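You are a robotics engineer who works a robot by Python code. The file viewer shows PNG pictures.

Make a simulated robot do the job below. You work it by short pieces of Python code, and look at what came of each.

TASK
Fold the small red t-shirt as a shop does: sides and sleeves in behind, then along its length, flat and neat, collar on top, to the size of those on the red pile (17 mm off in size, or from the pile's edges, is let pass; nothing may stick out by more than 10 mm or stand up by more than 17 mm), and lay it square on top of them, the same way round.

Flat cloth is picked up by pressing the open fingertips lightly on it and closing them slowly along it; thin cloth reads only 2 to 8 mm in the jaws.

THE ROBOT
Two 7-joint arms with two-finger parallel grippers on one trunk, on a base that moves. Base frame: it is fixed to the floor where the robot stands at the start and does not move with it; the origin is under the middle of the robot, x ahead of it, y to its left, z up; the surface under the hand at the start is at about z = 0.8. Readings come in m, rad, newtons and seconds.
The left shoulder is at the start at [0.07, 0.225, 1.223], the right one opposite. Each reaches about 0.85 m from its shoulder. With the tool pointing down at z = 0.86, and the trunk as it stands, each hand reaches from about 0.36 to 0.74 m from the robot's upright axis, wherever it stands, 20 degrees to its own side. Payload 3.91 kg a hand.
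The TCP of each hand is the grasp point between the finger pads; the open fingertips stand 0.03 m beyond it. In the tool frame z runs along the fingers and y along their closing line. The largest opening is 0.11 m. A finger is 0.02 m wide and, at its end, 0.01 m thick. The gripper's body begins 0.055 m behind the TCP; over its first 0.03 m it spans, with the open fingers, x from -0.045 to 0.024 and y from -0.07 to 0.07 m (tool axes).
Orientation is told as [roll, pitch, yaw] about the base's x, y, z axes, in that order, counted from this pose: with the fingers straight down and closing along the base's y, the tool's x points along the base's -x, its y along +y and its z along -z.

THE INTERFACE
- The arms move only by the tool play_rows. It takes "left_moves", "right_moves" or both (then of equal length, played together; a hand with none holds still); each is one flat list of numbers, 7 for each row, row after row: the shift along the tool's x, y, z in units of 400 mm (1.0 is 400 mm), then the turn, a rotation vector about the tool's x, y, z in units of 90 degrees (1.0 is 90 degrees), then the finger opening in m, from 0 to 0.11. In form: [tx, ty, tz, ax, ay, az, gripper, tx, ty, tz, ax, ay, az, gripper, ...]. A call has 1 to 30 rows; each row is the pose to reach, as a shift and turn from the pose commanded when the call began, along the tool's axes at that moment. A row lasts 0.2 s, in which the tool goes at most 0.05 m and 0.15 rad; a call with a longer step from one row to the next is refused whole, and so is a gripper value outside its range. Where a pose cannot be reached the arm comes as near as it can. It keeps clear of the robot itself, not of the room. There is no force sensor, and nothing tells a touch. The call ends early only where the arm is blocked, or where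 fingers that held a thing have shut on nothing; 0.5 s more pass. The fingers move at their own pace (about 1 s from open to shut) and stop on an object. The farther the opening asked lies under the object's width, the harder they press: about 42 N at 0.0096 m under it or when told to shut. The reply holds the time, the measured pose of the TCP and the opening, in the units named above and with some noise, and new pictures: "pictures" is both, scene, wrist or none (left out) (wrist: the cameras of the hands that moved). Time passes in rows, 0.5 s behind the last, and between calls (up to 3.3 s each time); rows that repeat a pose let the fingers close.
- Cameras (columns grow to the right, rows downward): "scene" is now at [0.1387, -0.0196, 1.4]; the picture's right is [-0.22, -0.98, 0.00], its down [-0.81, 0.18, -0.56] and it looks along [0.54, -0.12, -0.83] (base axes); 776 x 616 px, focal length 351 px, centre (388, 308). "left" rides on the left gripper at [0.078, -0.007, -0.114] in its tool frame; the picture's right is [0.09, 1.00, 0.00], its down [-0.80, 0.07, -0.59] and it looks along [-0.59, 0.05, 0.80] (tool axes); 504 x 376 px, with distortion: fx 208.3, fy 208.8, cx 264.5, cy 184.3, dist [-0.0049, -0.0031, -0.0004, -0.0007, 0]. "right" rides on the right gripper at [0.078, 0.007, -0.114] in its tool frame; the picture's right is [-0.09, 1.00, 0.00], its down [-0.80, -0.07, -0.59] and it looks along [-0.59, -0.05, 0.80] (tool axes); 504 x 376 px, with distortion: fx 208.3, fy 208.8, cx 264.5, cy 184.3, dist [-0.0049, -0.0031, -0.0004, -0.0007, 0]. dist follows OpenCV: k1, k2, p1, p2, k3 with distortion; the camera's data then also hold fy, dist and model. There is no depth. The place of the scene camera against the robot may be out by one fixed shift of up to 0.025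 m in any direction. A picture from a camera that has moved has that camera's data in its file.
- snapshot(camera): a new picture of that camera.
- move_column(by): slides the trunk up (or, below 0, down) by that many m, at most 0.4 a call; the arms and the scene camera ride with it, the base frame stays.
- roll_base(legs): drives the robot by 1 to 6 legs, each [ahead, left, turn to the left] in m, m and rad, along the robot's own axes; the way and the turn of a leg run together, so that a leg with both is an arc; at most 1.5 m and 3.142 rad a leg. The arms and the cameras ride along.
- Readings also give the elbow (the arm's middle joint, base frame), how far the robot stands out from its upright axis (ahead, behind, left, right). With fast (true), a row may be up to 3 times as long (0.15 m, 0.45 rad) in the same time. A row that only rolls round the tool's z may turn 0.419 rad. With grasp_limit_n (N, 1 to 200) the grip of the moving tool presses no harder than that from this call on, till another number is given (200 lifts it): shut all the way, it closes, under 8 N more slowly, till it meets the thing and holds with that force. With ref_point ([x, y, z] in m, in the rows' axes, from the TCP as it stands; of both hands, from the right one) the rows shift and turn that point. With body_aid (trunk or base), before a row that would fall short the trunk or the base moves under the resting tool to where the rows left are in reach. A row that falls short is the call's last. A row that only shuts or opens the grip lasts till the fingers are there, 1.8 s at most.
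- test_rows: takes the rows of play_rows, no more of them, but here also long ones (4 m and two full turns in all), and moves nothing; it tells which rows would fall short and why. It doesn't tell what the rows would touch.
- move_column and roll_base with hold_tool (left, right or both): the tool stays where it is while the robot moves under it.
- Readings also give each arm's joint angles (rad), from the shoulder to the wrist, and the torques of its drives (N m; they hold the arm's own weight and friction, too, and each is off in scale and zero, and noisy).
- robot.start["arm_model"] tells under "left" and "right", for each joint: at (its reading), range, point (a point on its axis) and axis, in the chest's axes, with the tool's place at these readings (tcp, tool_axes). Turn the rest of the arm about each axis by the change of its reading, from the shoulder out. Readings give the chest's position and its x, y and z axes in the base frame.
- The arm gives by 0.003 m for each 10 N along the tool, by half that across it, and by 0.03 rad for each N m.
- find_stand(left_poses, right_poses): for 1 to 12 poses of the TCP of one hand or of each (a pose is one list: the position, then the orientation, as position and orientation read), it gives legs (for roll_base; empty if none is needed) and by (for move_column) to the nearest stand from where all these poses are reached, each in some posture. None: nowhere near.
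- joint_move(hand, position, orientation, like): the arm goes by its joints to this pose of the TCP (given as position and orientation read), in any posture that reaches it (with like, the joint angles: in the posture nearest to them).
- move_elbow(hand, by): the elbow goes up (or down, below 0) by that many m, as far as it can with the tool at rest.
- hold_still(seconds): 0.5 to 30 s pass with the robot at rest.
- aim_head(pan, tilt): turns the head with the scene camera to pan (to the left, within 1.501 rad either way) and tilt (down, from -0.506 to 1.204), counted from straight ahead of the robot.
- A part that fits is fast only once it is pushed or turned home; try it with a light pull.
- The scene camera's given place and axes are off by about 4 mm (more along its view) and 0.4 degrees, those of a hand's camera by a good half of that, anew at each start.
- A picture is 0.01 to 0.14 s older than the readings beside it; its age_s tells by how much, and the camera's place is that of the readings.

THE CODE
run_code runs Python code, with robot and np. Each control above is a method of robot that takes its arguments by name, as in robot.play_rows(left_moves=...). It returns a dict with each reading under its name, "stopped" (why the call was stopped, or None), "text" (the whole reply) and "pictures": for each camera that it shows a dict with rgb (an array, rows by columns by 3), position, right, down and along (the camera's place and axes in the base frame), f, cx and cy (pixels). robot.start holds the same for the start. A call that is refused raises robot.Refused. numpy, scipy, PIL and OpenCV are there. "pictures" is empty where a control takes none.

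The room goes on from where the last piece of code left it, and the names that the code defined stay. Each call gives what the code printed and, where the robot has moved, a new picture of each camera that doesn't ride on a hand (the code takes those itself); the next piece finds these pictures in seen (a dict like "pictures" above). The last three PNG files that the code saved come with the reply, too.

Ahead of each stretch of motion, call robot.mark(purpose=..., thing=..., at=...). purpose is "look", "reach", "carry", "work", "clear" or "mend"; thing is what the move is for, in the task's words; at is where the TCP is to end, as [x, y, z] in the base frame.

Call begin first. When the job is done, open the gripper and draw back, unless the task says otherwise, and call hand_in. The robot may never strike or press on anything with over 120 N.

Request:
begin()

```text
The code runs in /workdir/runs/start0.
clock: 0.0
left_position: [0.4694, 0.1317, 1.1212]
left_orientation: [0.0, 0.002, 0.0]
left_finger_gap: 0.11
left_joint angles: [2.391, 0.485, -2.112, 1.789, -1.314, 0.665, 2.765]
left_joint torques: [12.55, -0.19, 8.65, -5.95, 0.03, -0.03, -0.03]
left_elbow: [0.264, 0.35, 1.416]
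right_position: [0.4093, -0.3093, 1.1254]
right_orientation: [0.002, 0.0, -0.002]
right_finger_gap: 0.11
right_joint angles: [-0.237, 2.327, 0.45, 2.046, -1.278, 0.688, 2.421]
right_joint torques: [7.22, 8.04, 4.41, -3.0, 0.0, 0.01, -0.03]
right_elbow: [0.137, -0.437, 1.425]
trunk travel left (down, up): [-0.718, 0.222]
robot x, y, heading: [0.0001, 0.0037, -0.001]
stands out: [0.52, 0.26, 0.42, 0.52]
chest position: [0.0044, -0.0009, 1.2229]
chest axes: [[1.0, 0.0, -0.0036], [0.0, 1.0, 0.0008], [0.0036, -0.0008, 1.0]]
head pan, tilt: [-0.218, 0.977]
at 0 s; pictures: scene
```

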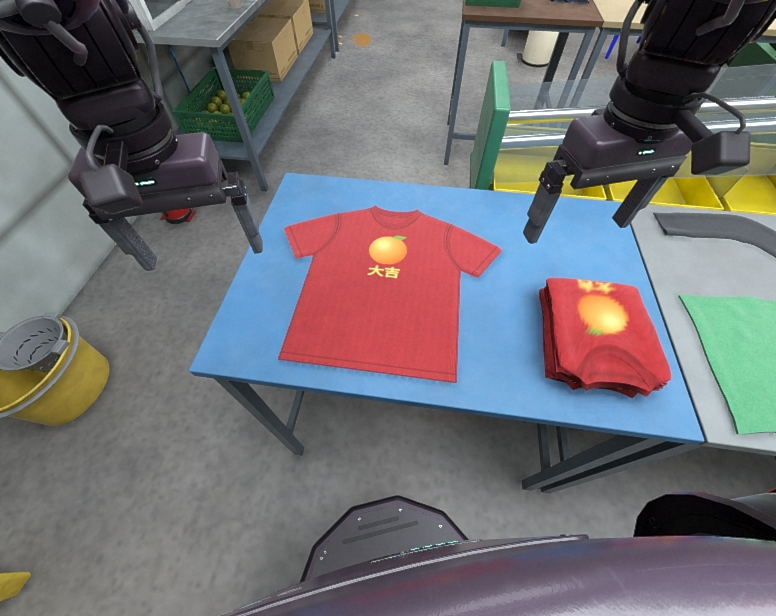

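```python
from PIL import Image
import cv2, json
print(robot.start.keys())
for k,v in robot.start.items():
    if k not in ('pictures','text'): print(k, v)
P={}
for c in ['scene','left','right']:
    r=robot.snapshot(camera=c)
    p=r['pictures'][c]; P[c]=p
    print(c,{k:v for k,v in p.items() if k!='rgb'})
    im=Image.fromarray(p['rgb'].astype(np.uint8))
    if c=='scene':
        im.crop((170,150,730,470)).resize((1680,960),Image.LANCZOS).save('s.png')
    else:
        im.resize((1008,752),Image.LANCZOS).save(c+'.png')
```

```text
dict_keys(['stopped', 'text', 'clock', 'left_position', 'left_orientation', 'left_finger_gap', 'left_joint angles', 'left_joint torques', 'left_elbow', 'right_position', 'right_orientation', 'right_finger_gap', 'right_joint angles', 'right_joint torques', 'right_elbow', 'trunk travel left (down, up)', 'robot x, y, heading', 'stands out', 'chest position', 'chest axes', 'head pan, tilt', 'pictures', 'arm_model'])
stopped None
clock 0.0
left_position [0.4694, 0.1317, 1.1212]
left_orientation [0.0, 0.002, 0.0]
left_finger_gap 0.11
left_joint angles [2.391, 0.485, -2.112, 1.789, -1.314, 0.665, 2.765]
left_joint torques [12.55, -0.19, 8.65, -5.95, 0.03, -0.03, -0.03]
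left_elbow [0.264, 0.35, 1.416]
right_position [0.4093, -0.3093, 1.1254]
right_orientation [0.002, 0.0, -0.002]
right_finger_gap 0.11
right_joint angles [-0.237, 2.327, 0.45, 2.046, -1.278, 0.688, 2.421]
right_joint torques [7.22, 8.04, 4.41, -3.0, 0.0, 0.01, -0.03]
right_elbow [0.137, -0.437, 1.425]
trunk travel left (down, up) [-0.718, 0.222]
robot x, y, heading [0.0001, 0.0037, -0.001]
stands out [0.52, 0.26, 0.42, 0.52]
chest position [0.0044, -0.0009, 1.2229]
chest axes [[1.0, 0.0, -0.0036], [0.0, 1.0, 0.0008], [0.0036, -0.0008, 1.0]]
head pan, tilt [-0.218, 0.977]
arm_model {'left': {'at': [2.39075, 0.4852, -2.11132, 1.78984, -1.31441, 0.66514, 2.7646], 'range': [[-1.15192, 2.96706], [-0.40143, 2.56563], [-2.56563, 2.56563], [0.03491, 2.51327], [-1.46608, 1.46608], [-2.00713, 2.00713], [-3.00197, 3.00197]], 'point': [[0.0656, 0.1559, 0.0003], [0.0656, 0.2259, 0.0003], [0.1197, 0.2679, 0.0586], [0.259, 0.3508, 0.1937], [0.4169, 0.1167, 0.1504], [0.4603, 0.1337, 0.0916], [0.4606, 0.1336, 0.0366]], 'axis': [[0.0, -1.0, 0.0008], [-0.7335, 0.0005, 0.6797], [-0.6012, -0.4669, -0.6485], [0.4658, 0.4546, -0.7592], [-0.7279, -0.291, -0.6209], [-0.3686, 0.9296, -0.0036], [-0.0057, 0.0016, 1.0]], 'slides': [False, False, False, False, False, False, False], 'tcp': [0.4614, 0.1334, -0.0984], 'tool_axes': [[-1.0, -0.0005, -0.0057], [-0.0005, 1.0, -0.0016], [0.0057, -0.0016, -1.0]]}, 'right': {'at': [-0.23719, 2.32635, 0.44977, 2.0457, -1.2781, 0.68801, 2.4213], 'range': [[-1.15192, 2.96706], [-0.40143, 2.56563], [-2.56563, 2.56563], [0.03491, 2.51327], [-1.46608, 1.46608], [-2.00713, 2.00713], [-3.00197, 3.00197]], 'point': [[0.0656, -0.1541, 0.0005], [0.0656, -0.2241, 0.0006], [0.0799, -0.2895, 0.0607], [0.1322, -0.4363, 0.2029], [0.3636, -0.2762, 0.1538], [0.3998, -0.3076, 0.0961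], [0.4002, -0.3076, 0.0411]], 'axis': [[0.0, -1.0, 0.0008], [-0.9729, 0.0002, 0.2314], [0.1587, -0.7274, 0.6676], [-0.2713, 0.6181, 0.7378], [0.5752, -0.5105, 0.6391], [0.6606, 0.7507, 0.0051], [0.0074, 0.0003, -1.0]], 'slides': [False, False, False, False, False, False, False], 'tcp': [0.4012, -0.3076, -0.0939], 'tool_axes': [[-1.0, 0.0014, -0.0074], [0.0014, 1.0, 0.0003], [0.0074, 0.0003, -1.0]]}}
scene {'position': array([ 0.1387, -0.0196,  1.4   ]), 'right': array([-0.217 , -0.9762,  0.    ]), 'down': array([-0.8113,  0.1803, -0.5561]), 'along': array([ 0.5429, -0.1207, -0.8311]), 'f': 351.1, 'cx': 388.0, 'cy': 308.0, 'age_s': 0.081}
left {'position': array([0.3921, 0.1256, 1.2352]), 'right': array([-8.900e-02,  9.961e-01,  5.000e-04]), 'down': array([0.8026, 0.0714, 0.5921]), 'along': array([ 0.5898,  0.0531, -0.8059]), 'f': 208.3, 'cx': 264.5, 'cy': 184.3, 'fy': 208.8, 'dist': array([-0.0049, -0.0031, -0.0004, -0.0007,  0.    ]), 'model': 'radial', 'age_s': 0.089}
right {'position': array([ 0.3319, -0.3021,  1.2393]), 'right': array([0.0889, 0.996 , 0.0018]), 'down': array([ 0.8015, -0.0726,  0.5934]), 'along': array([ 0.5912, -0.0513, -0.8049]), 'f': 208.3, 'cx': 264.5, 'cy': 184.3, 'fy': 208.8, 'dist': array([-0.0049, -0.0031, -0.0004, -0.0007,  0.    ]), 'model': 'radial', 'age_s': 0.074}
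at 0 s; pictures: s.png, left.png, right.png
```

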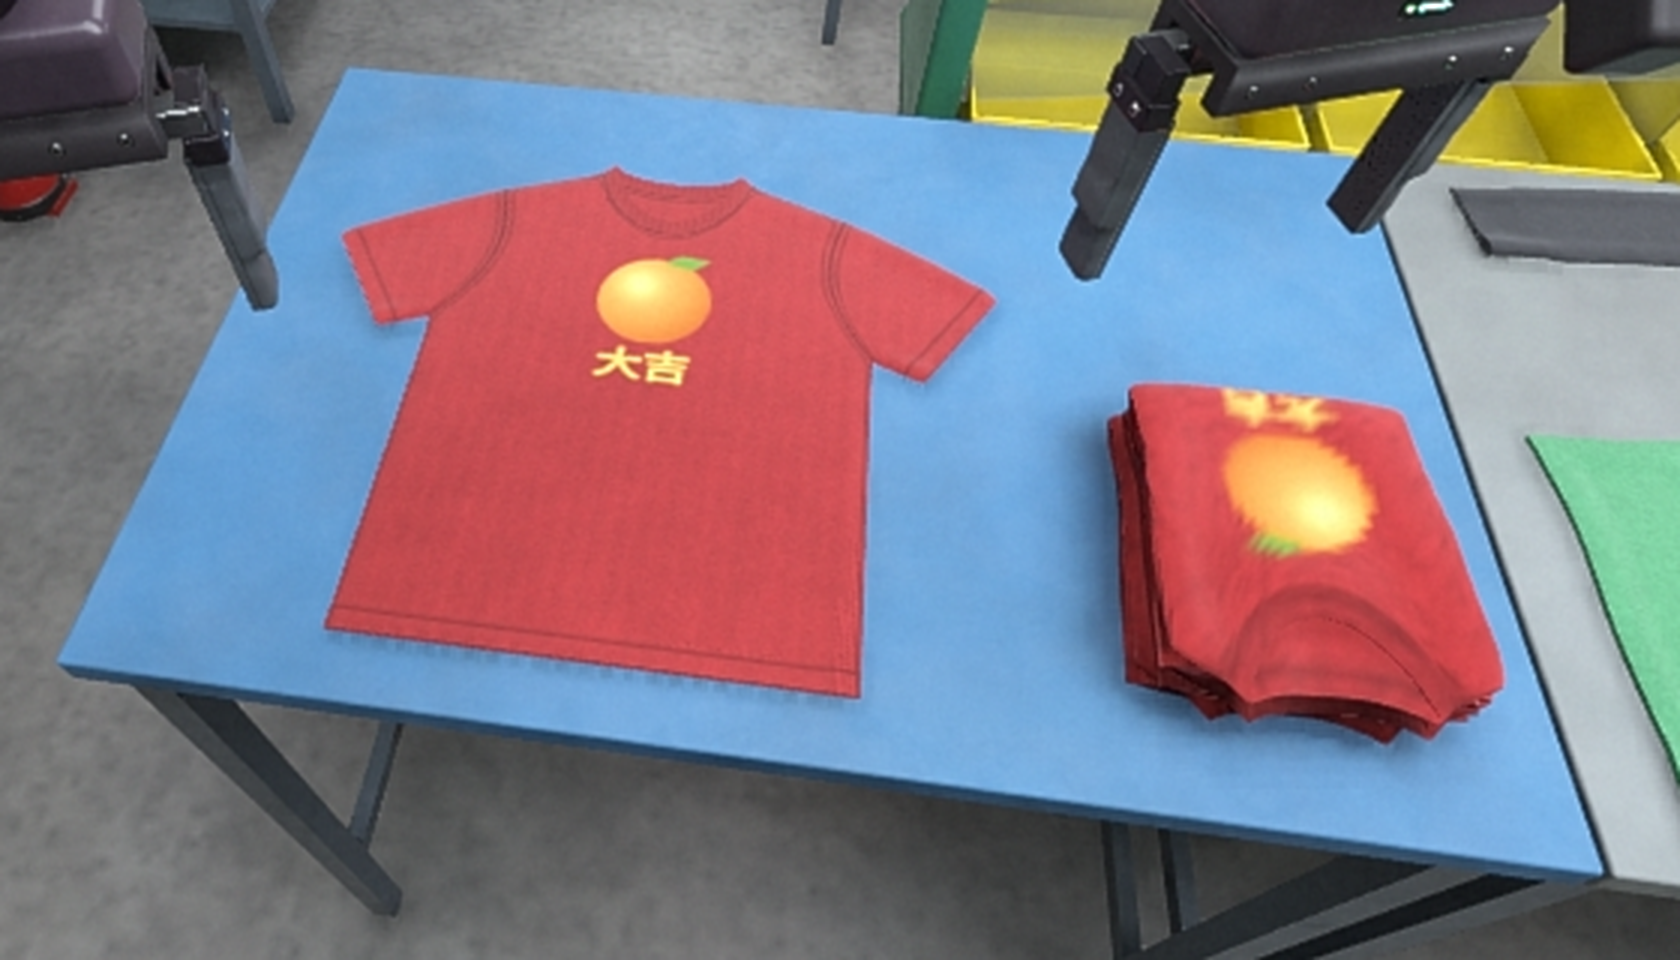

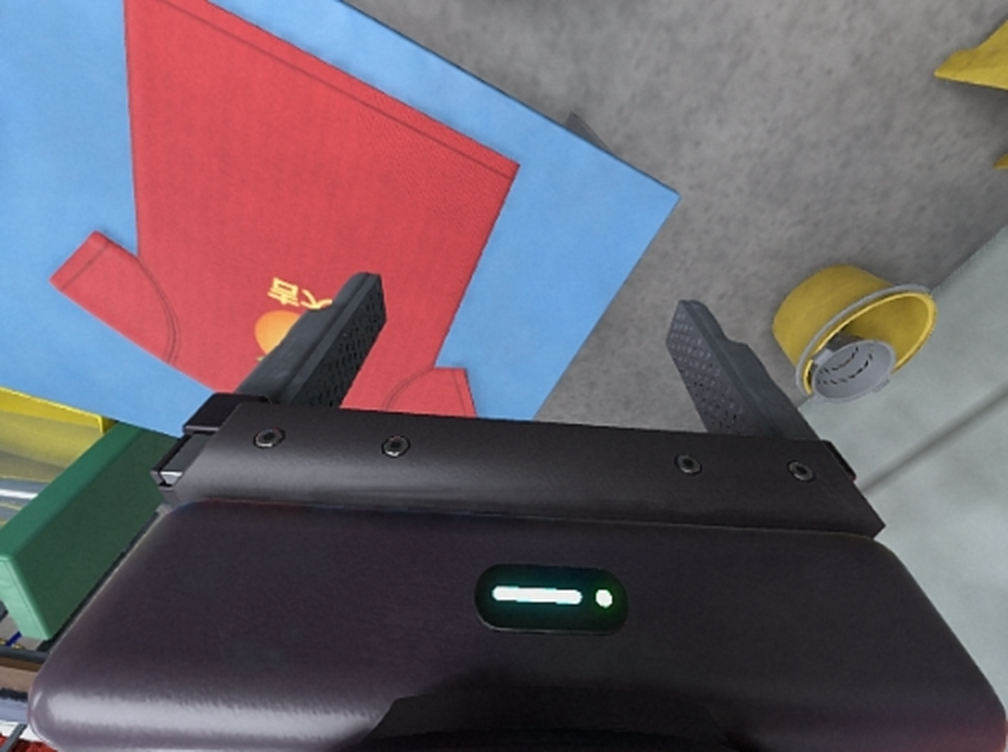

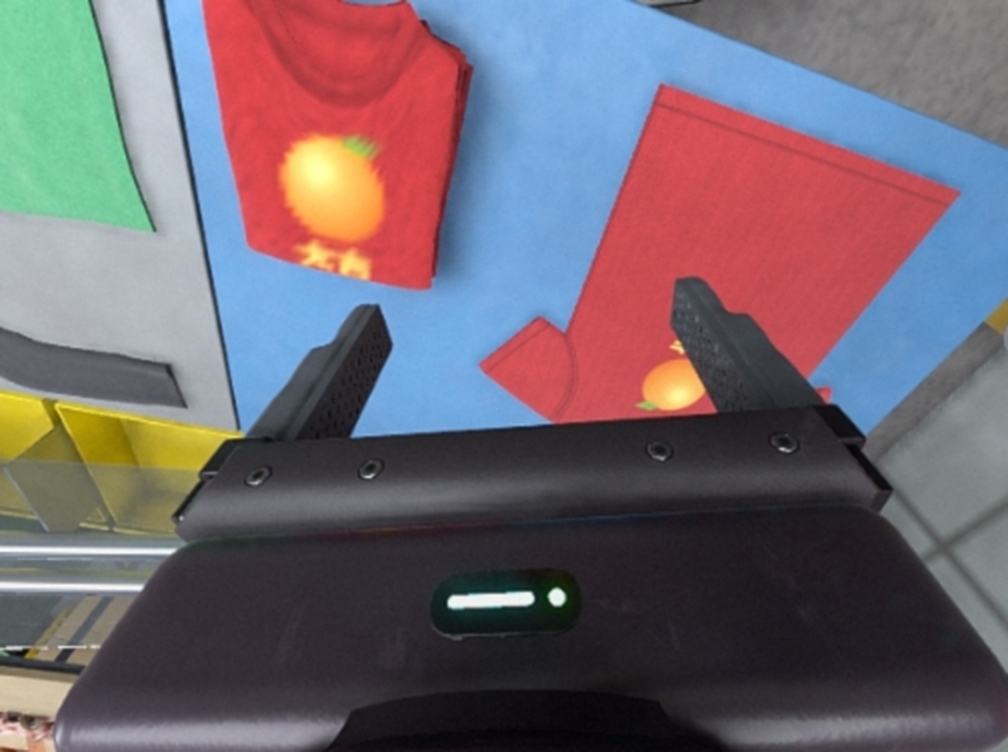

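```python
def zoom(p, box, s, name, grid=None):
    from PIL import ImageDraw
    im=Image.fromarray(p['rgb'].astype(np.uint8)).crop(box)
    im=im.resize((im.width*s,im.height*s),Image.BICUBIC)
    if grid:
        d=ImageDraw.Draw(im)
        for x in range((box[0]//grid+1)*grid,box[2],grid):
            X=(x-box[0]+0.5)*s; d.line([(X,0),(X,8)],fill='white'); d.text((X+2,8),str(x),fill='white')
        for y in range((box[1]//grid+1)*grid,box[3],grid):
            Y=(y-box[1]+0.5)*s; d.line([(0,Y),(8,Y)],fill='white'); d.text((10,Y-4),str(y),fill='white')
    im.save(name)
def ray(p,u,v):
    if 'dist' in p:
        K=np.array([[p['f'],0,p['cx']],[0,p['fy'],p['cy']],[0,0,1.]])
        x,y=cv2.undistortPoints(np.array([[[u,v]]],float),K,np.array(p['dist'],float))[0,0]
    else:
        x=(u-p['cx'])/p['f']; y=(v-p['cy'])/p['f']
    d=np.array(p['along'])+x*np.array(p['right'])+y*np.array(p['down'])
    return np.array(p['position']), d/np.linalg.norm(d)
def onz(p,u,v,z):
    o,d=ray(p,u,v); return o+d*(z-o[2])/d[2]
def tri(obs):
    A=np.zeros((3,3));b=np.zeros(3);R=[]
    for p,u,v in obs:
        o,d=ray(p,u,v);M=np.eye(3)-np.outer(d,d);A+=M;b+=M@o;R.append((o,M))
    x=np.linalg.solve(A,b)
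    return x,[round(float(np.linalg.norm(M@(x-o))),4) for o,M in R]
def proj(p,X):
    X=np.atleast_2d(X)-np.array(p['position'])
    z=X@np.array(p['along']);x=X@np.array(p['right'])/z;y=X@np.array(p['down'])/z
    if 'dist' in p:
        k1,k2,p1,p2,k3=p['dist'];r2=x*x+y*y;f=1+k1*r2+k2*r2*r2+k3*r2**3
        x,y=x*f+2*p1*x*y+p2*(r2+2*x*x),y*f+p1*(r2+2*y*y)+2*p2*x*y
    return np.stack([p['cx']+p['f']*x,p['cy']+p.get('fy',p['f'])*y],-1)
def redmask(p):
    a=p['rgb'].astype(float); return (a[...,0]-a[...,2])
import itertools
for c in P:
    m=(redmask(P[c])>15).astype(np.uint8)
    cs,_=cv2.findContours(m,cv2.RETR_EXTERNAL,cv2.CHAIN_APPROX_NONE)
    for k in cs:
        if cv2.contourArea(k)>2500:
            print(c,cv2.contourArea(k),cv2.approxPolyDP(k,1.5,True)[:,0].tolist())
zoom(P['scene'],(520,260,690,410),7,'a.png',10)
zoom(P['right'],(85,0,260,160),7,'b.png',10)
```

```text
scene 3886.0 [[108, 360], [80, 336], [75, 353], [59, 378], [41, 396], [9, 416], [50, 426], [61, 425], [75, 419], [97, 399], [103, 390], [109, 375]]
scene 11815.5 [[547, 279], [547, 286], [540, 290], [544, 319], [543, 337], [546, 376], [562, 379], [572, 388], [579, 386], [585, 389], [607, 387], [630, 396], [637, 391], [647, 395], [651, 390], [657, 389], [666, 383], [670, 378], [669, 367], [654, 327], [635, 287], [618, 283], [569, 278]]
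scene 26871.0 [[285, 227], [284, 229], [296, 257], [312, 255], [313, 258], [279, 355], [280, 359], [446, 381], [456, 380], [459, 273], [464, 271], [478, 276], [499, 253], [500, 249], [456, 226], [427, 216], [418, 210], [393, 212], [376, 206], [363, 210], [332, 214]]
scene 5320.0 [[775, 144], [750, 142], [750, 159], [747, 164], [749, 169], [744, 174], [742, 173], [743, 167], [719, 175], [706, 176], [694, 174], [691, 171], [692, 152], [689, 151], [676, 172], [664, 181], [648, 203], [651, 205], [725, 210], [775, 216], [775, 170], [773, 169], [775, 164]]
scene 3313.0 [[462, 18], [619, 28], [635, 0], [589, 0], [587, 4], [554, 3], [548, 0], [521, 0], [518, 8], [466, 6], [464, 0]]
scene 4617.0 [[324, 0], [270, 0], [229, 45], [235, 67], [266, 69], [270, 72], [271, 80], [281, 80], [313, 32], [310, 14], [312, 12], [325, 11]]
left 2744.5 [[466, 148], [459, 145], [447, 145], [429, 152], [430, 149], [445, 141], [427, 132], [415, 132], [400, 140], [391, 149], [386, 158], [385, 165], [397, 183], [402, 174], [406, 172], [400, 184], [401, 193], [404, 197], [406, 195], [406, 178], [418, 167], [443, 171], [448, 178], [446, 185], [450, 184], [467, 164], [468, 152]]
left 28012.5 [[62, 0], [69, 126], [67, 128], [51, 117], [46, 116], [25, 140], [73, 175], [108, 196], [116, 197], [153, 155], [164, 153], [177, 137], [188, 137], [192, 160], [169, 203], [174, 205], [236, 209], [237, 205], [232, 186], [230, 184], [218, 184], [217, 179], [258, 82], [104, 0]]
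right 5977.0 [[0, 256], [16, 259], [17, 257], [14, 253], [16, 251], [26, 259], [24, 260], [28, 258], [27, 262], [34, 263], [35, 260], [40, 263], [53, 265], [55, 258], [57, 260], [56, 264], [61, 267], [87, 268], [86, 257], [100, 240], [99, 237], [113, 220], [122, 218], [115, 214], [0, 194]]
right 19544.5 [[479, 96], [331, 42], [284, 164], [281, 166], [268, 159], [240, 183], [277, 212], [358, 207], [358, 203], [335, 161], [337, 142], [340, 139], [351, 140], [363, 156], [373, 157], [399, 187], [403, 188]]
right 14977.5 [[101, 0], [111, 65], [120, 99], [123, 121], [128, 125], [146, 131], [193, 142], [213, 144], [217, 136], [219, 112], [235, 37], [232, 28], [227, 23], [218, 19], [203, 0], [196, 2]]
at 0 s; pictures: a.png, b.png
```

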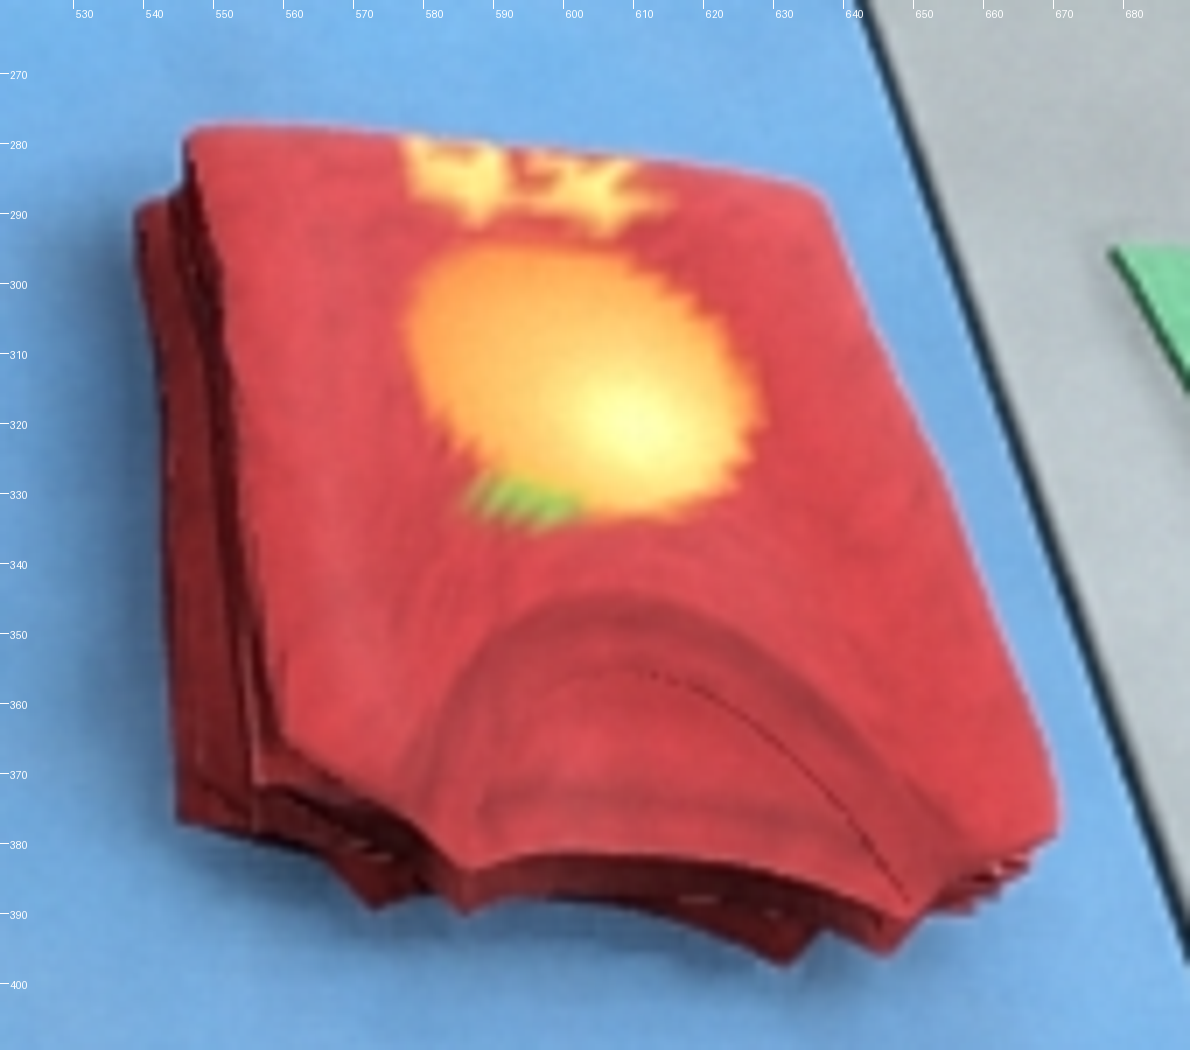

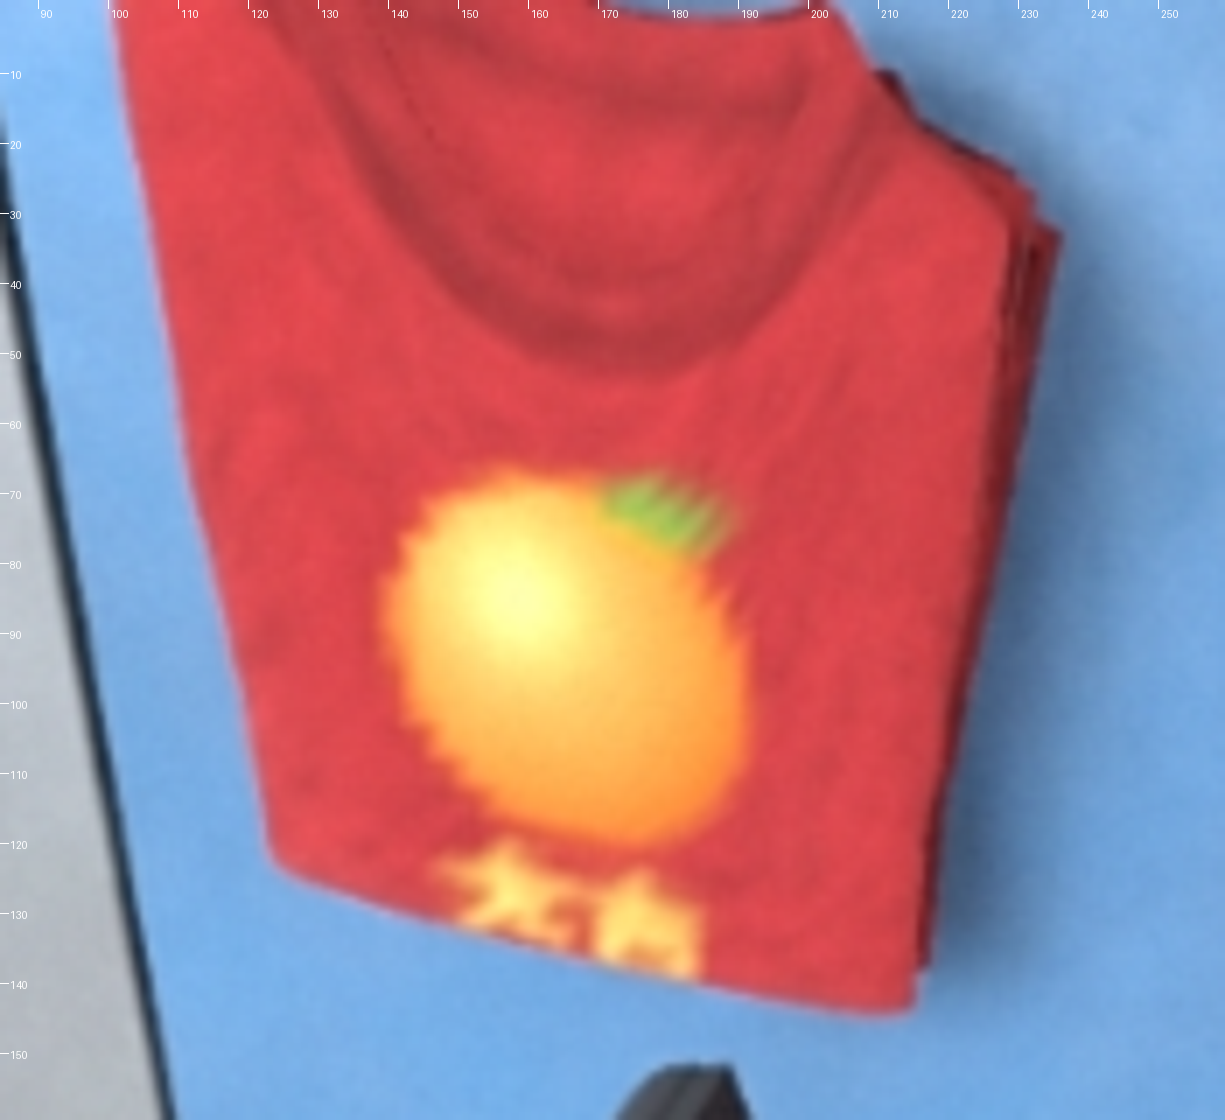

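```python
S,L,R=P['scene'],P['left'],P['right']
pts={'hemL':dict(scene=(278.5,359.3),left=(259.5,82),right=(480,95.7)),
'hemR':dict(scene=(456.5,381.8),right=(330.5,41.7)),
'slRlo':dict(scene=(477.7,277),left=(47.5,115),right=(269.7,157.8)),
'slRhi':dict(scene=(501.5,249.3),left=(24.5,140),right=(239.5,183)),
'pitR':dict(scene=(460.3,270.2),left=(68.5,129),right=(283,166.7)),
'pitL':dict(scene=(313,255.3),left=(217,183.5)),
'slLlo':dict(scene=(295.7,257.5),left=(232.5,184)),
'tabNL':dict(scene=(189.7,370.7),left=(339.3,97.5)),
'pFL':dict(scene=(546.5,278.5),right=(214.5,144)),
'pFR':dict(scene=(637,287),right=(123,122)),
'pleaf':dict(scene=(595,331.5),right=(179,72.5)),
'phi':dict(scene=(610,320.5),right=(159,85)),
'pNL':dict(scene=(560,365),right=(228.5,31)),
'pneck':dict(scene=(606.5,344),right=(173,53.5)),
}
for k,v in pts.items():
    print(k,tri([(P[c],)+uv for c,uv in v.items()]))
for k,v in pts.items():
    if 'left' in v and 'right' in v:
        print('LR',k,tri([(P[c],)+uv for c,uv in v.items() if c!='scene']))
from scipy.optimize import least_squares
from scipy.spatial.transform import Rotation as Rot
def adj(p,x):
    q=dict(p);Rm=Rot.from_rotvec(x[3:6]).as_matrix()
    q['position']=np.array(p['position'])+x[:3]
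    for k in('right','down','along'): q[k]=Rm@np.array(p[k])
    return q
names=list(pts)
def res(x):
    C={c:adj(P[c],x[6*i:6*i+6]) for i,c in enumerate(['scene','left','right'])}
    r=[];zt=x[18]
    for j,k in enumerate(names):
        X=x[19+3*j:22+3*j]
        for c,uv in pts[k].items(): r+=list((proj(C[c],X)[0]-uv)/(1.2 if k[0]=='p' and k[1]!='i' else 0.6))
        if not(k[0]=='p' and k[1]!='i'): r.append((X[2]-zt-(0 if k[:3]=='tab' else 0.003))/0.001)
    r+=list(x[0:3]/0.013)+list(x[3:6]/0.005)
    r+=list(x[6:9]/0.002)+list(x[9:12]/0.003)+list(x[12:15]/0.002)+list(x[15:18]/0.003)
    return np.array(r)
x0=np.r_[np.zeros(18),0.8,np.concatenate([tri([(P[c],)+uv for c,uv in pts[k].items()])[0] for k in names])]
s=least_squares(res,x0);x=s.x
np.set_printoptions(precision=4,suppress=True,linewidth=150)
print(x[:18].reshape(3,6),x[18],s.cost, np.sqrt(np.diag(np.linalg.inv(s.jac.T@s.jac)))[:19])
for j,k in enumerate(names): print(k,x[19+3*j:22+3*j])
CAL=x[:18].reshape(3,6).copy();ZT=x[18]
```

```text
hemL (array([0.47036883, 0.12260792, 0.79616706]), [0.0059, 0.0014, 0.0046])
hemR (array([ 0.35262645, -0.19033268,  0.79997406]), [0.0054, 0.0054])
slRlo (array([ 0.57046664, -0.31251347,  0.80335877]), [0.005, 0.0007, 0.0047])
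slRhi (array([ 0.63465846, -0.39468971,  0.80435607]), [0.0046, 0.0018, 0.0057])
pitR (array([ 0.59784578, -0.28207545,  0.8032609 ]), [0.0055, 0.0009, 0.0048])
pitL (array([0.72907779, 0.02953281, 0.78262791]), [0.0026, 0.0026])
slLlo (array([0.72816245, 0.07023063, 0.78350771]), [0.0011, 0.0011])
tabNL (array([0.49098266, 0.29403552, 0.77025058]), [0.0003, 0.0003])
pFL (array([ 0.50041382, -0.4191452 ,  0.85502533]), [0.005, 0.005])
pFR (array([ 0.44555013, -0.58869587,  0.84541522]), [0.0042, 0.0042])
pleaf (array([ 0.37189559, -0.4522923 ,  0.8468019 ]), [0.0046, 0.0046])
phi (array([ 0.38837054, -0.49499188,  0.84321914]), [0.0044, 0.0044])
pNL (array([ 0.32421199, -0.35792544,  0.84873385]), [0.004, 0.004])
pneck (array([ 0.34302466, -0.4517968 ,  0.85325473]), [0.0063, 0.0063])
LR hemL (array([0.47203869, 0.12318087, 0.80010032]), [0.0012, 0.0012])
LR slRlo (array([ 0.5716547 , -0.31029118,  0.80590539]), [0.0021, 0.0021])
LR slRhi (array([ 0.63551153, -0.39236143,  0.806732  ]), [0.0035, 0.0035])
LR pitR (array([ 0.59917175, -0.27996848,  0.80598451]), [0.0019, 0.0019])
[[ 0.0085  0.0041  0.0016  0.0021 -0.0002 -0.0029]
 [ 0.0011 -0.0002 -0.0003  0.0005 -0.0012  0.0034]
 [-0.0013  0.0001  0.0003  0.0017  0.0018 -0.0011]] 0.7998314294749864 6.144829956144475 [0.0035 0.0036 0.0029 0.0038 0.0043 0.0029 0.0017 0.002  0.0017 0.0026 0.0027 0.0024 0.0017 0.002  0.0017 0.0027 0.0027 0.0024 0.0042]
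hemL [0.4715 0.1231 0.8023]
hemR [ 0.3552 -0.1874  0.8028]
slRlo [ 0.5735 -0.3105  0.8031]
slRhi [ 0.6383 -0.3934  0.803 ]
pitR [ 0.6009 -0.2801  0.803 ]
pitL [0.718  0.0332 0.8027]
slLlo [0.718  0.0724 0.8028]
tabNL [0.4854 0.2843 0.7998]
pFL [ 0.5037 -0.4172  0.854 ]
pFR [ 0.4425 -0.5749  0.8586]
pleaf [ 0.3727 -0.4457  0.8542]
phi [ 0.3884 -0.4867  0.8522]
pNL [ 0.3261 -0.3535  0.8543]
pneck [ 0.3446 -0.4449  0.8611]
at 0 s; pictures: none, as the robot has not moved
```

```python
from PIL import ImageDraw
TH=np.radians(-20.5)
EA=np.array([np.cos(TH),np.sin(TH),0]);EB=np.array([-np.sin(TH),np.cos(TH),0])
def W(a,b,z=0.8): return EA*a+EB*b+np.array([0,0,z])
def T(X): X=np.asarray(X);return np.stack([X@EA,X@EB,X[...,2]],-1)
CI={'scene':0,'left':1,'right':2}
R0={c:np.stack([P[c][k] for k in('right','down','along')],1) for c in P}
def cal(p,c):
    Rn=np.stack([p[k] for k in('right','down','along')],1)
    M=Rn@np.linalg.inv(R0[c]); x=CAL[CI[c]]
    return adj(p,np.r_[x[:3] if c=='scene' else M@x[:3],M@x[3:]])
def plan(p,z,ar,br,name=None,res=0.0008,grid=0.05,marks=()):
    a=np.arange(ar[1],ar[0],-res);b=np.arange(br[1],br[0],-res)
    A,B=np.meshgrid(a,b,indexing='ij')
    X=A[...,None]*EA+B[...,None]*EB+np.array([0,0,z])
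    uv=proj(p,X.reshape(-1,3)).reshape(A.shape+(2,)).astype(np.float32)
    im=Image.fromarray(cv2.remap(p['rgb'].astype(np.uint8),uv[...,0],uv[...,1],cv2.INTER_CUBIC))
    d=ImageDraw.Draw(im,'RGBA')
    if grid:
        for g in np.arange(np.ceil(ar[0]/grid)*grid,ar[1],grid):
            y=(ar[1]-g)/res;d.line([(0,y),(im.width,y)],fill=(255,255,255,70));d.text((2,y),'%.2f'%g,fill='white')
        for g in np.arange(np.ceil(br[0]/grid)*grid,br[1],grid):
            xx=(br[1]-g)/res;d.line([(xx,0),(xx,im.height)],fill=(255,255,255,70));d.text((xx+2,2),'%.2f'%g,fill='white')
    for m in marks:
        d.line([((br[1]-q[1])/res,(ar[1]-q[0])/res) for q in m],fill=(0,255,0,200))
    if name: im.save(name)
    return im
Sc=cal(S,'scene');Rc=cal(R,'right');Lc=cal(L,'left')
plan(Sc,0.803,(0.3,0.95),(-0.5,0.5),'a.png',res=0.0007)
plan(Sc,0.855,(0.35,0.7),(-0.47,-0.13),'b.png',res=0.0004,grid=0.02)
plan(Rc,0.855,(0.35,0.7),(-0.47,-0.13),'c.png',res=0.0004,grid=0.02)
for k,uv in dict(hemL=(278.5,359.3),hemR=(456.5,381.8),pitL=(313,255.3),pitR=(460.3,270.2),slLlo=(295.7,257.5),slLhi=(284,228),slRlo=(477.7,277),slRhi=(501.5,249.3),nL=(375,205.3),nR=(417.5,209.3),shL=(338,213),shR=(449,223),tNL=(189.7,370.7),tFL=(285.7,172.5),tNR=(704,441.5)).items():
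    print(k,T(onz(Sc,*uv,0.803)))
```

```text
hemL [0.3979 0.2799 0.803 ]
hemR [ 0.3982 -0.051   0.803 ]
pitL [0.66   0.2818 0.803 ]
pitR [ 0.6607 -0.052   0.803 ]
slLlo [0.6483 0.3191 0.803 ]
slLhi [0.7368 0.3739 0.803 ]
slRlo [ 0.6465 -0.09    0.803 ]
slRhi [ 0.7363 -0.1447  0.803 ]
nL [0.8474 0.1683 0.803 ]
nR [0.8468 0.0595 0.803 ]
shL [0.8066 0.2556 0.803 ]
shR [ 0.8076 -0.0213  0.803 ]
tNL [0.3538 0.4343 0.803 ]
tFL [0.9486 0.4344 0.803 ]
tNR [ 0.3493 -0.4541  0.803 ]
at 0 s; pictures: a.png, b.png, c.png
```

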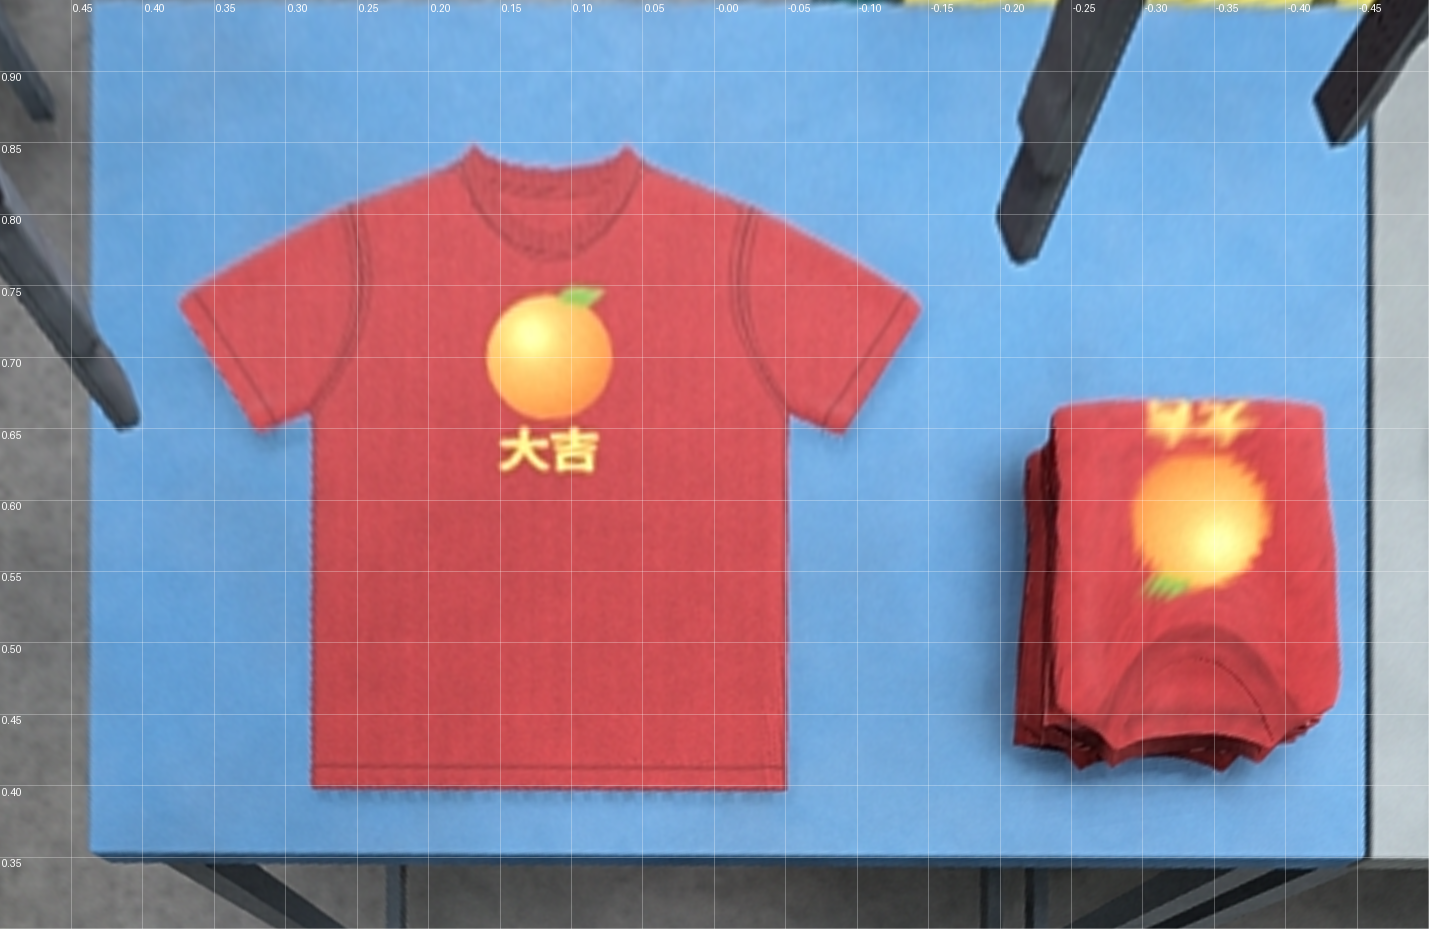

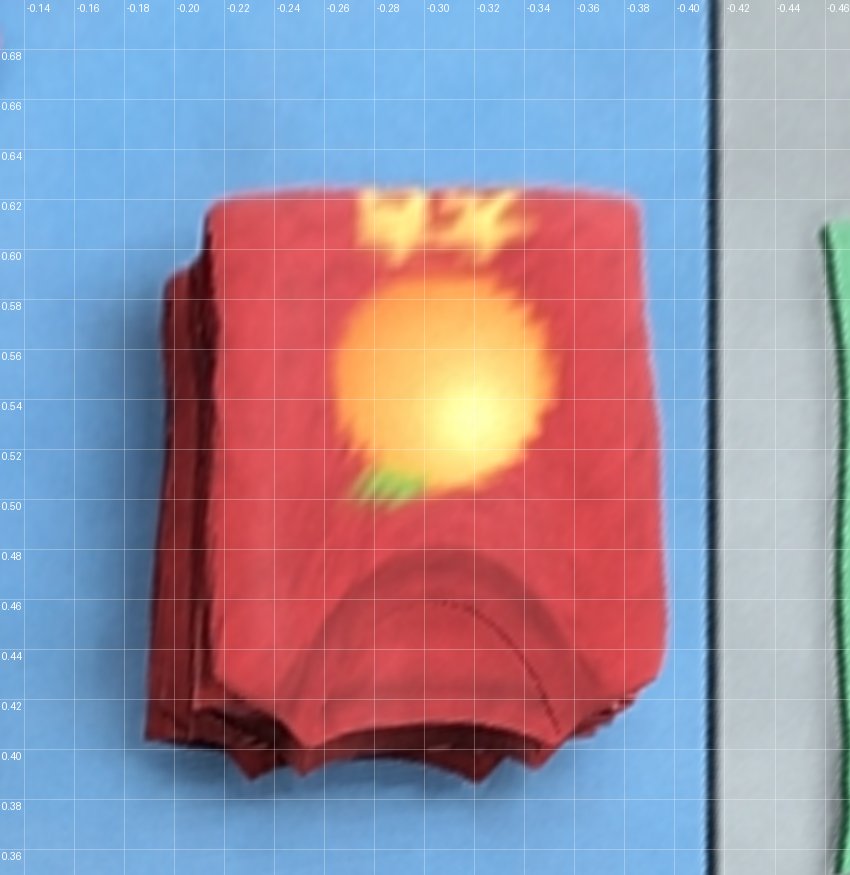

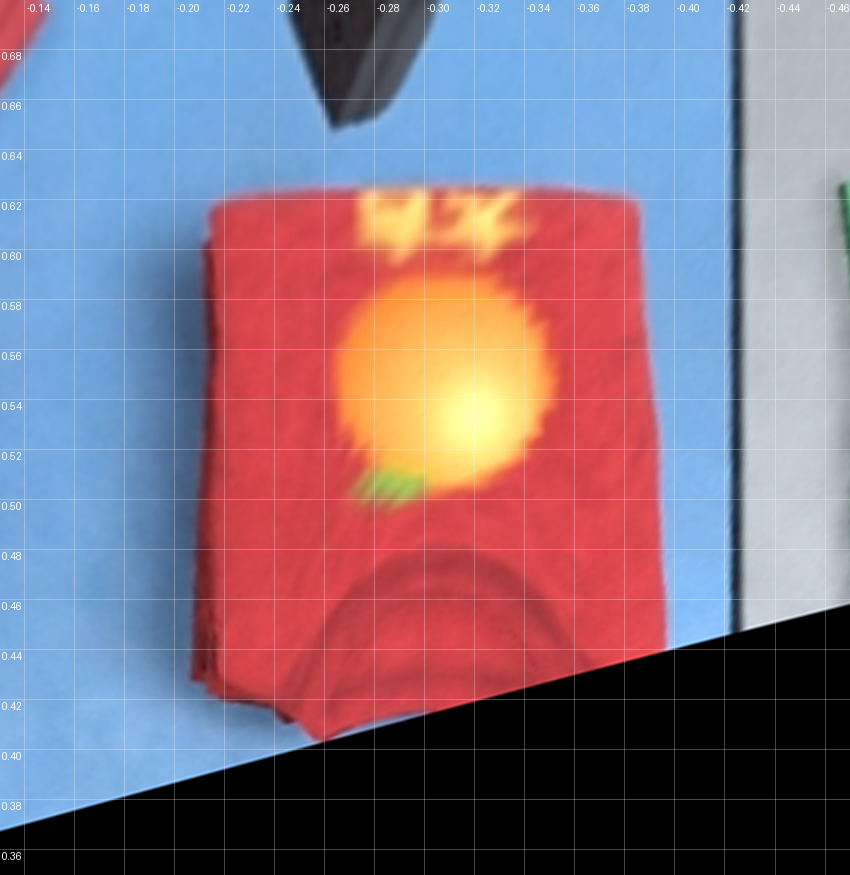

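```python
AM=robot.start['arm_model']
def rotm(ax,t):
    K=np.array([[0,-ax[2],ax[1]],[ax[2],0,-ax[0]],[-ax[1],ax[0],0]]);return np.eye(3)+np.sin(t)*K+(1-np.cos(t))*K@K
MD={h:dict(q0=np.array(m['at']),rg=np.array(m['range']),pt=np.array(m['point']),ax=np.array([np.array(a)/np.linalg.norm(a) for a in m['axis']]),tcp=np.array(m['tcp']),R=Rot.from_matrix(np.array(m['tool_axes']).T).as_matrix()) for h,m in AM.items()}
def fk(h,q):
    m=MD[h];Rm=np.eye(3);t=np.zeros(3);ps=[];axs=[]
    for i in range(7):
        ps.append(Rm@m['pt'][i]+t);axs.append(Rm@m['ax'][i])
        Ri=rotm(m['ax'][i],q[i]-m['q0'][i]);t=Rm@(m['pt'][i]-Ri@m['pt'][i])+t;Rm=Rm@Ri
    p=Rm@m['tcp']+t;ps=np.array(ps);axs=np.array(axs)
    J=np.vstack([np.cross(axs,p-ps).T,axs.T])
    return p,Rm@m['R'],J,ps
def ik(h,p,Rt,q,it=60):
    m=MD[h];q=q.copy();lo,hi=m['rg'].T;mid=(lo+hi)/2;half=(hi-lo)/2
    for k in range(it):
        pp,Rm,J,ps=fk(h,q)
        e=np.r_[p-pp,0.3*Rot.from_matrix(Rt@Rm.T).as_rotvec()];J=J*np.array([1,1,1,.3,.3,.3])[:,None]
        u=(q-mid)/half
        w=np.clip(1-np.abs(u)**12,0.02,1)
        Jw=J*w;Ji=Jw.T@np.linalg.inv(Jw@J.T+1e-4*np.eye(6))
        g=-0.15*np.sign(u)*np.abs(u)**7 if k<it-8 else 0*u
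        dq=Ji@e+(np.eye(7)-Ji@J)@g
        q=np.clip(q+dq*min(1,0.2/max(1e-9,np.abs(dq).max())),lo,hi)
    pp,Rm,J,ps=fk(h,q)
    return q,np.linalg.norm(p-pp),np.linalg.norm(Rot.from_matrix(Rt@Rm.T).as_rotvec()),ps
RD=np.diag([-1.,1,-1])
def RT(yaw,d=None,tilt=0):
    # yaw (deg) in the table frame; the hand leans toward table direction d (deg) by tilt, fingers trailing
    Rm=Rot.from_euler('z',TH+np.radians(yaw)).as_matrix()@RD
    if tilt:
        v=EA*np.cos(np.radians(d))+EB*np.sin(np.radians(d))
        Rm=Rot.from_rotvec(np.cross([0,0,1.],v)*np.radians(tilt)).as_matrix()@Rm
    return Rm
def tcp_of(tip,Rm): return tip-0.03*Rm[:,2]
def chest(stand):
    a,b,phi,z=stand;Rc_=Rot.from_euler('z',TH+np.radians(phi)).as_matrix()
    return W(a,b,z)+Rc_@np.array([0.0044,0,0]),Rc_
def check(h,stand,poses,q=None,verbose=True):
    q=MD[h]['q0'].copy() if q is None else q
    c,Rc_=chest(stand);out=[]
    for nm,tip,Rm in poses:
        q,e,er,ps=ik(h,Rc_.T@(tcp_of(W(*tip),Rm)-c),Rc_.T@Rm,q,it=80)
        lo,hi=MD[h]['rg'].T;mg=np.minimum(q-lo,hi-q)
        if verbose: print(h[0],nm,'err %.3f %.2f'%(e,er),'q',q.round(2),'marg %.2f j%d'%(mg.min(),mg.argmin()+1),'elb',T(c+Rc_@ps[3]).round(2))
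    return q
for st in [(0.12,0.06,20.5,1.223),(0.13,0.08,10,1.223)]:
    print(st)
    ql=check('left',st,[('pick',(0.413,0.024,0.8),RT(0)),('up',(0.55,0.2,1.12),RT(-45)),('hang',(0.76,0.27,1.15),RT(-90,180,20)),('lay',(0.45,0.27,0.805),RT(-90,180,30)),('p2',(0.62,0.27,0.8),RT(-90)),('up2',(0.46,0.27,0.97),RT(-90)),('lay2',(0.62,0.27,0.81),RT(-90,0,30)),('p3',(0.46,0.07,0.8),RT(0))])
    qr=check('right',st,[('pick',(0.805,0.024,0.8),RT(180)),('up',(0.75,-0.05,1.12),RT(135)),('hang',(0.76,-0.12,1.15),RT(90,180,20)),('lay',(0.45,-0.12,0.805),RT(90,180,30)),('p2',(0.62,-0.12,0.8),RT(90)),('up2',(0.46,-0.12,0.97),RT(90)),('lay2',(0.62,-0.12,0.81),RT(90,0,30)),('p3',(0.60,0.07,0.8),RT(180))])
import shutil,importlib.util
print(shutil.which('gcc'),importlib.util.find_spec('numba'))
zoom(S,(350,195,440,245),12,'a.png',10)
```

```text
(0.12, 0.06, 20.5, 1.223)
l pick err 0.001 0.01 q [ 1.23 -0.24 -1.75  1.55 -1.47 -0.33  3.  ] marg 0.00 j5 elb [0.39 0.31 1.12]
l up err 0.000 0.00 q [ 2.43  0.06 -2.04  1.56 -1.18  0.86  1.89] marg 0.28 j5 elb [0.3  0.37 1.44]
l hang err 0.000 0.00 q [ 2.13 -0.19 -2.17  0.68 -1.2   0.72  0.62] marg 0.21 j2 elb [0.37 0.32 1.37]
l lay err 0.000 0.00 q [ 1.07  0.85 -1.73  2.21 -0.81 -0.95  0.59] marg 0.30 j4 elb [0.21 0.56 1.12]
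l p2 err 0.000 0.00 q [ 1.5   0.07 -1.95  1.06 -1.2   0.12  0.67] marg 0.27 j5 elb [0.39 0.4  1.2 ]
l up2 err 0.000 0.00 q [ 2.11  0.45 -2.02  2.07 -1.17  0.34  1.22] marg 0.30 j5 elb [0.29 0.49 1.36]
l lay2 err 0.152 0.45 q [ 1.63 -0.36 -2.57  0.64 -0.51  1.45  1.17] marg 0.00 j3 elb [0.41 0.28 1.22]
l p3 err 0.000 0.00 q [ 1.34 -0.13 -1.8   1.53 -1.37 -0.21  2.88] marg 0.10 j5 elb [0.4  0.34 1.15]
r pick err 0.153 0.32 q [-1.15  2.57  0.51  1.13 -0.65  0.56 -0.27] marg 0.00 j1 elb [ 0.54 -0.19  1.31]
r up err 0.003 0.01 q [-0.76  2.57  0.72  1.28 -1.47  0.73  0.03] marg 0.00 j2 elb [ 0.49 -0.2   1.4 ]
r hang err 0.000 0.00 q [-0.34  2.36  0.44  1.69 -1.19  0.45  0.98] marg 0.21 j2 elb [ 0.42 -0.29  1.42]
r lay err 0.001 0.00 q [-0.16  1.45 -1.36  2.51  0.98 -1.03 -0.53] marg 0.00 j4 elb [ 0.36 -0.4   1.17]
r p2 err 0.000 0.00 q [ 1.3   1.22 -1.69  1.83 -1.23 -0.18  0.94] marg 0.23 j5 elb [ 0.47 -0.34  1.19]
r up2 err 0.061 0.18 q [ 2.79  1.48 -2.57  2.51 -1.47  0.22  1.44] marg 0.00 j3 elb [ 0.4  -0.39  1.26]
r lay2 err 0.000 0.00 q [ 1.63  0.77 -2.27  1.25 -1.34  0.62  0.73] marg 0.12 j5 elb [ 0.55 -0.23  1.22]
r p3 err 0.000 0.00 q [ 1.52  0.64 -1.94  1.71 -1.18 -0.09 -0.15] marg 0.29 j5 elb [ 0.56 -0.19  1.2 ]
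(0.13, 0.08, 10, 1.223)
l pick err 0.015 0.14 q [ 1.16 -0.11 -1.68  1.64 -1.47 -0.4   3.  ] marg 0.00 j5 elb [0.44 0.31 1.11]
l up err 0.000 0.00 q [ 2.47  0.28 -2.05  1.77 -1.21  0.8   2.05] marg 0.25 j5 elb [0.34 0.41 1.45]
l hang err 0.000 0.00 q [ 2.23  0.17 -2.09  1.12 -1.23  0.51  0.79] marg 0.24 j5 elb [0.39 0.39 1.4 ]
l lay err 0.000 0.00 q [ 0.99  1.01 -1.75  2.34 -0.73 -1.09  0.65] marg 0.17 j4 elb [0.26 0.58 1.12]
l p2 err 0.000 0.00 q [ 1.52  0.36 -1.95  1.37 -1.18  0.03  0.85] marg 0.29 j5 elb [0.43 0.45 1.2 ]
l up2 err 0.000 0.00 q [ 2.15  0.66 -2.04  2.26 -1.21  0.29  1.37] marg 0.25 j4 elb [0.34 0.52 1.35]
l lay2 err 0.051 0.14 q [ 1.58 -0.19 -2.57  0.72 -1.15  1.18  0.71] marg 0.00 j3 elb [0.46 0.3  1.21]
l p3 err 0.001 0.02 q [ 1.24  0.03 -1.69  1.65 -1.47 -0.34  3.  ] marg 0.00 j5 elb [0.44 0.35 1.12]
r pick err 0.220 0.45 q [-1.15  2.57  0.65  1.12 -0.72  0.51 -0.36] marg 0.00 j1 elb [ 0.5  -0.24  1.32]
r up err 0.055 0.17 q [-0.9   2.57  0.92  1.16 -1.47  0.68 -0.04] marg 0.00 j2 elb [ 0.47 -0.24  1.38]
r hang err 0.000 0.00 q [-0.61  2.45  0.77  1.56 -1.24  0.42  0.91] marg 0.12 j2 elb [ 0.42 -0.28  1.41]
r lay err 0.031 0.06 q [-1.15  2.56 -0.01  2.51  0.06 -1.12  1.1 ] marg 0.00 j1 elb [ 0.5  -0.25  1.31]
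r p2 err 0.000 0.00 q [-1.12  2.52  0.4   1.81 -0.63  0.17  1.23] marg 0.03 j1 elb [ 0.49 -0.25  1.32]
r up2 err 0.010 0.03 q [-0.8   1.87  0.95  2.51 -1.47  0.22  1.39] marg 0.00 j4 elb [ 0.37 -0.39  1.29]
r lay2 err 0.083 0.24 q [-1.15  2.57  0.42  1.34 -0.85  0.91  1.01] marg 0.00 j1 elb [ 0.5  -0.24  1.31]
r p3 err 0.130 0.30 q [-1.15  2.57  0.82  1.77 -0.85  0.11 -0.03] marg 0.00 j1 elb [ 0.5  -0.24  1.32]
None None
at 0 s; pictures: a.png
```

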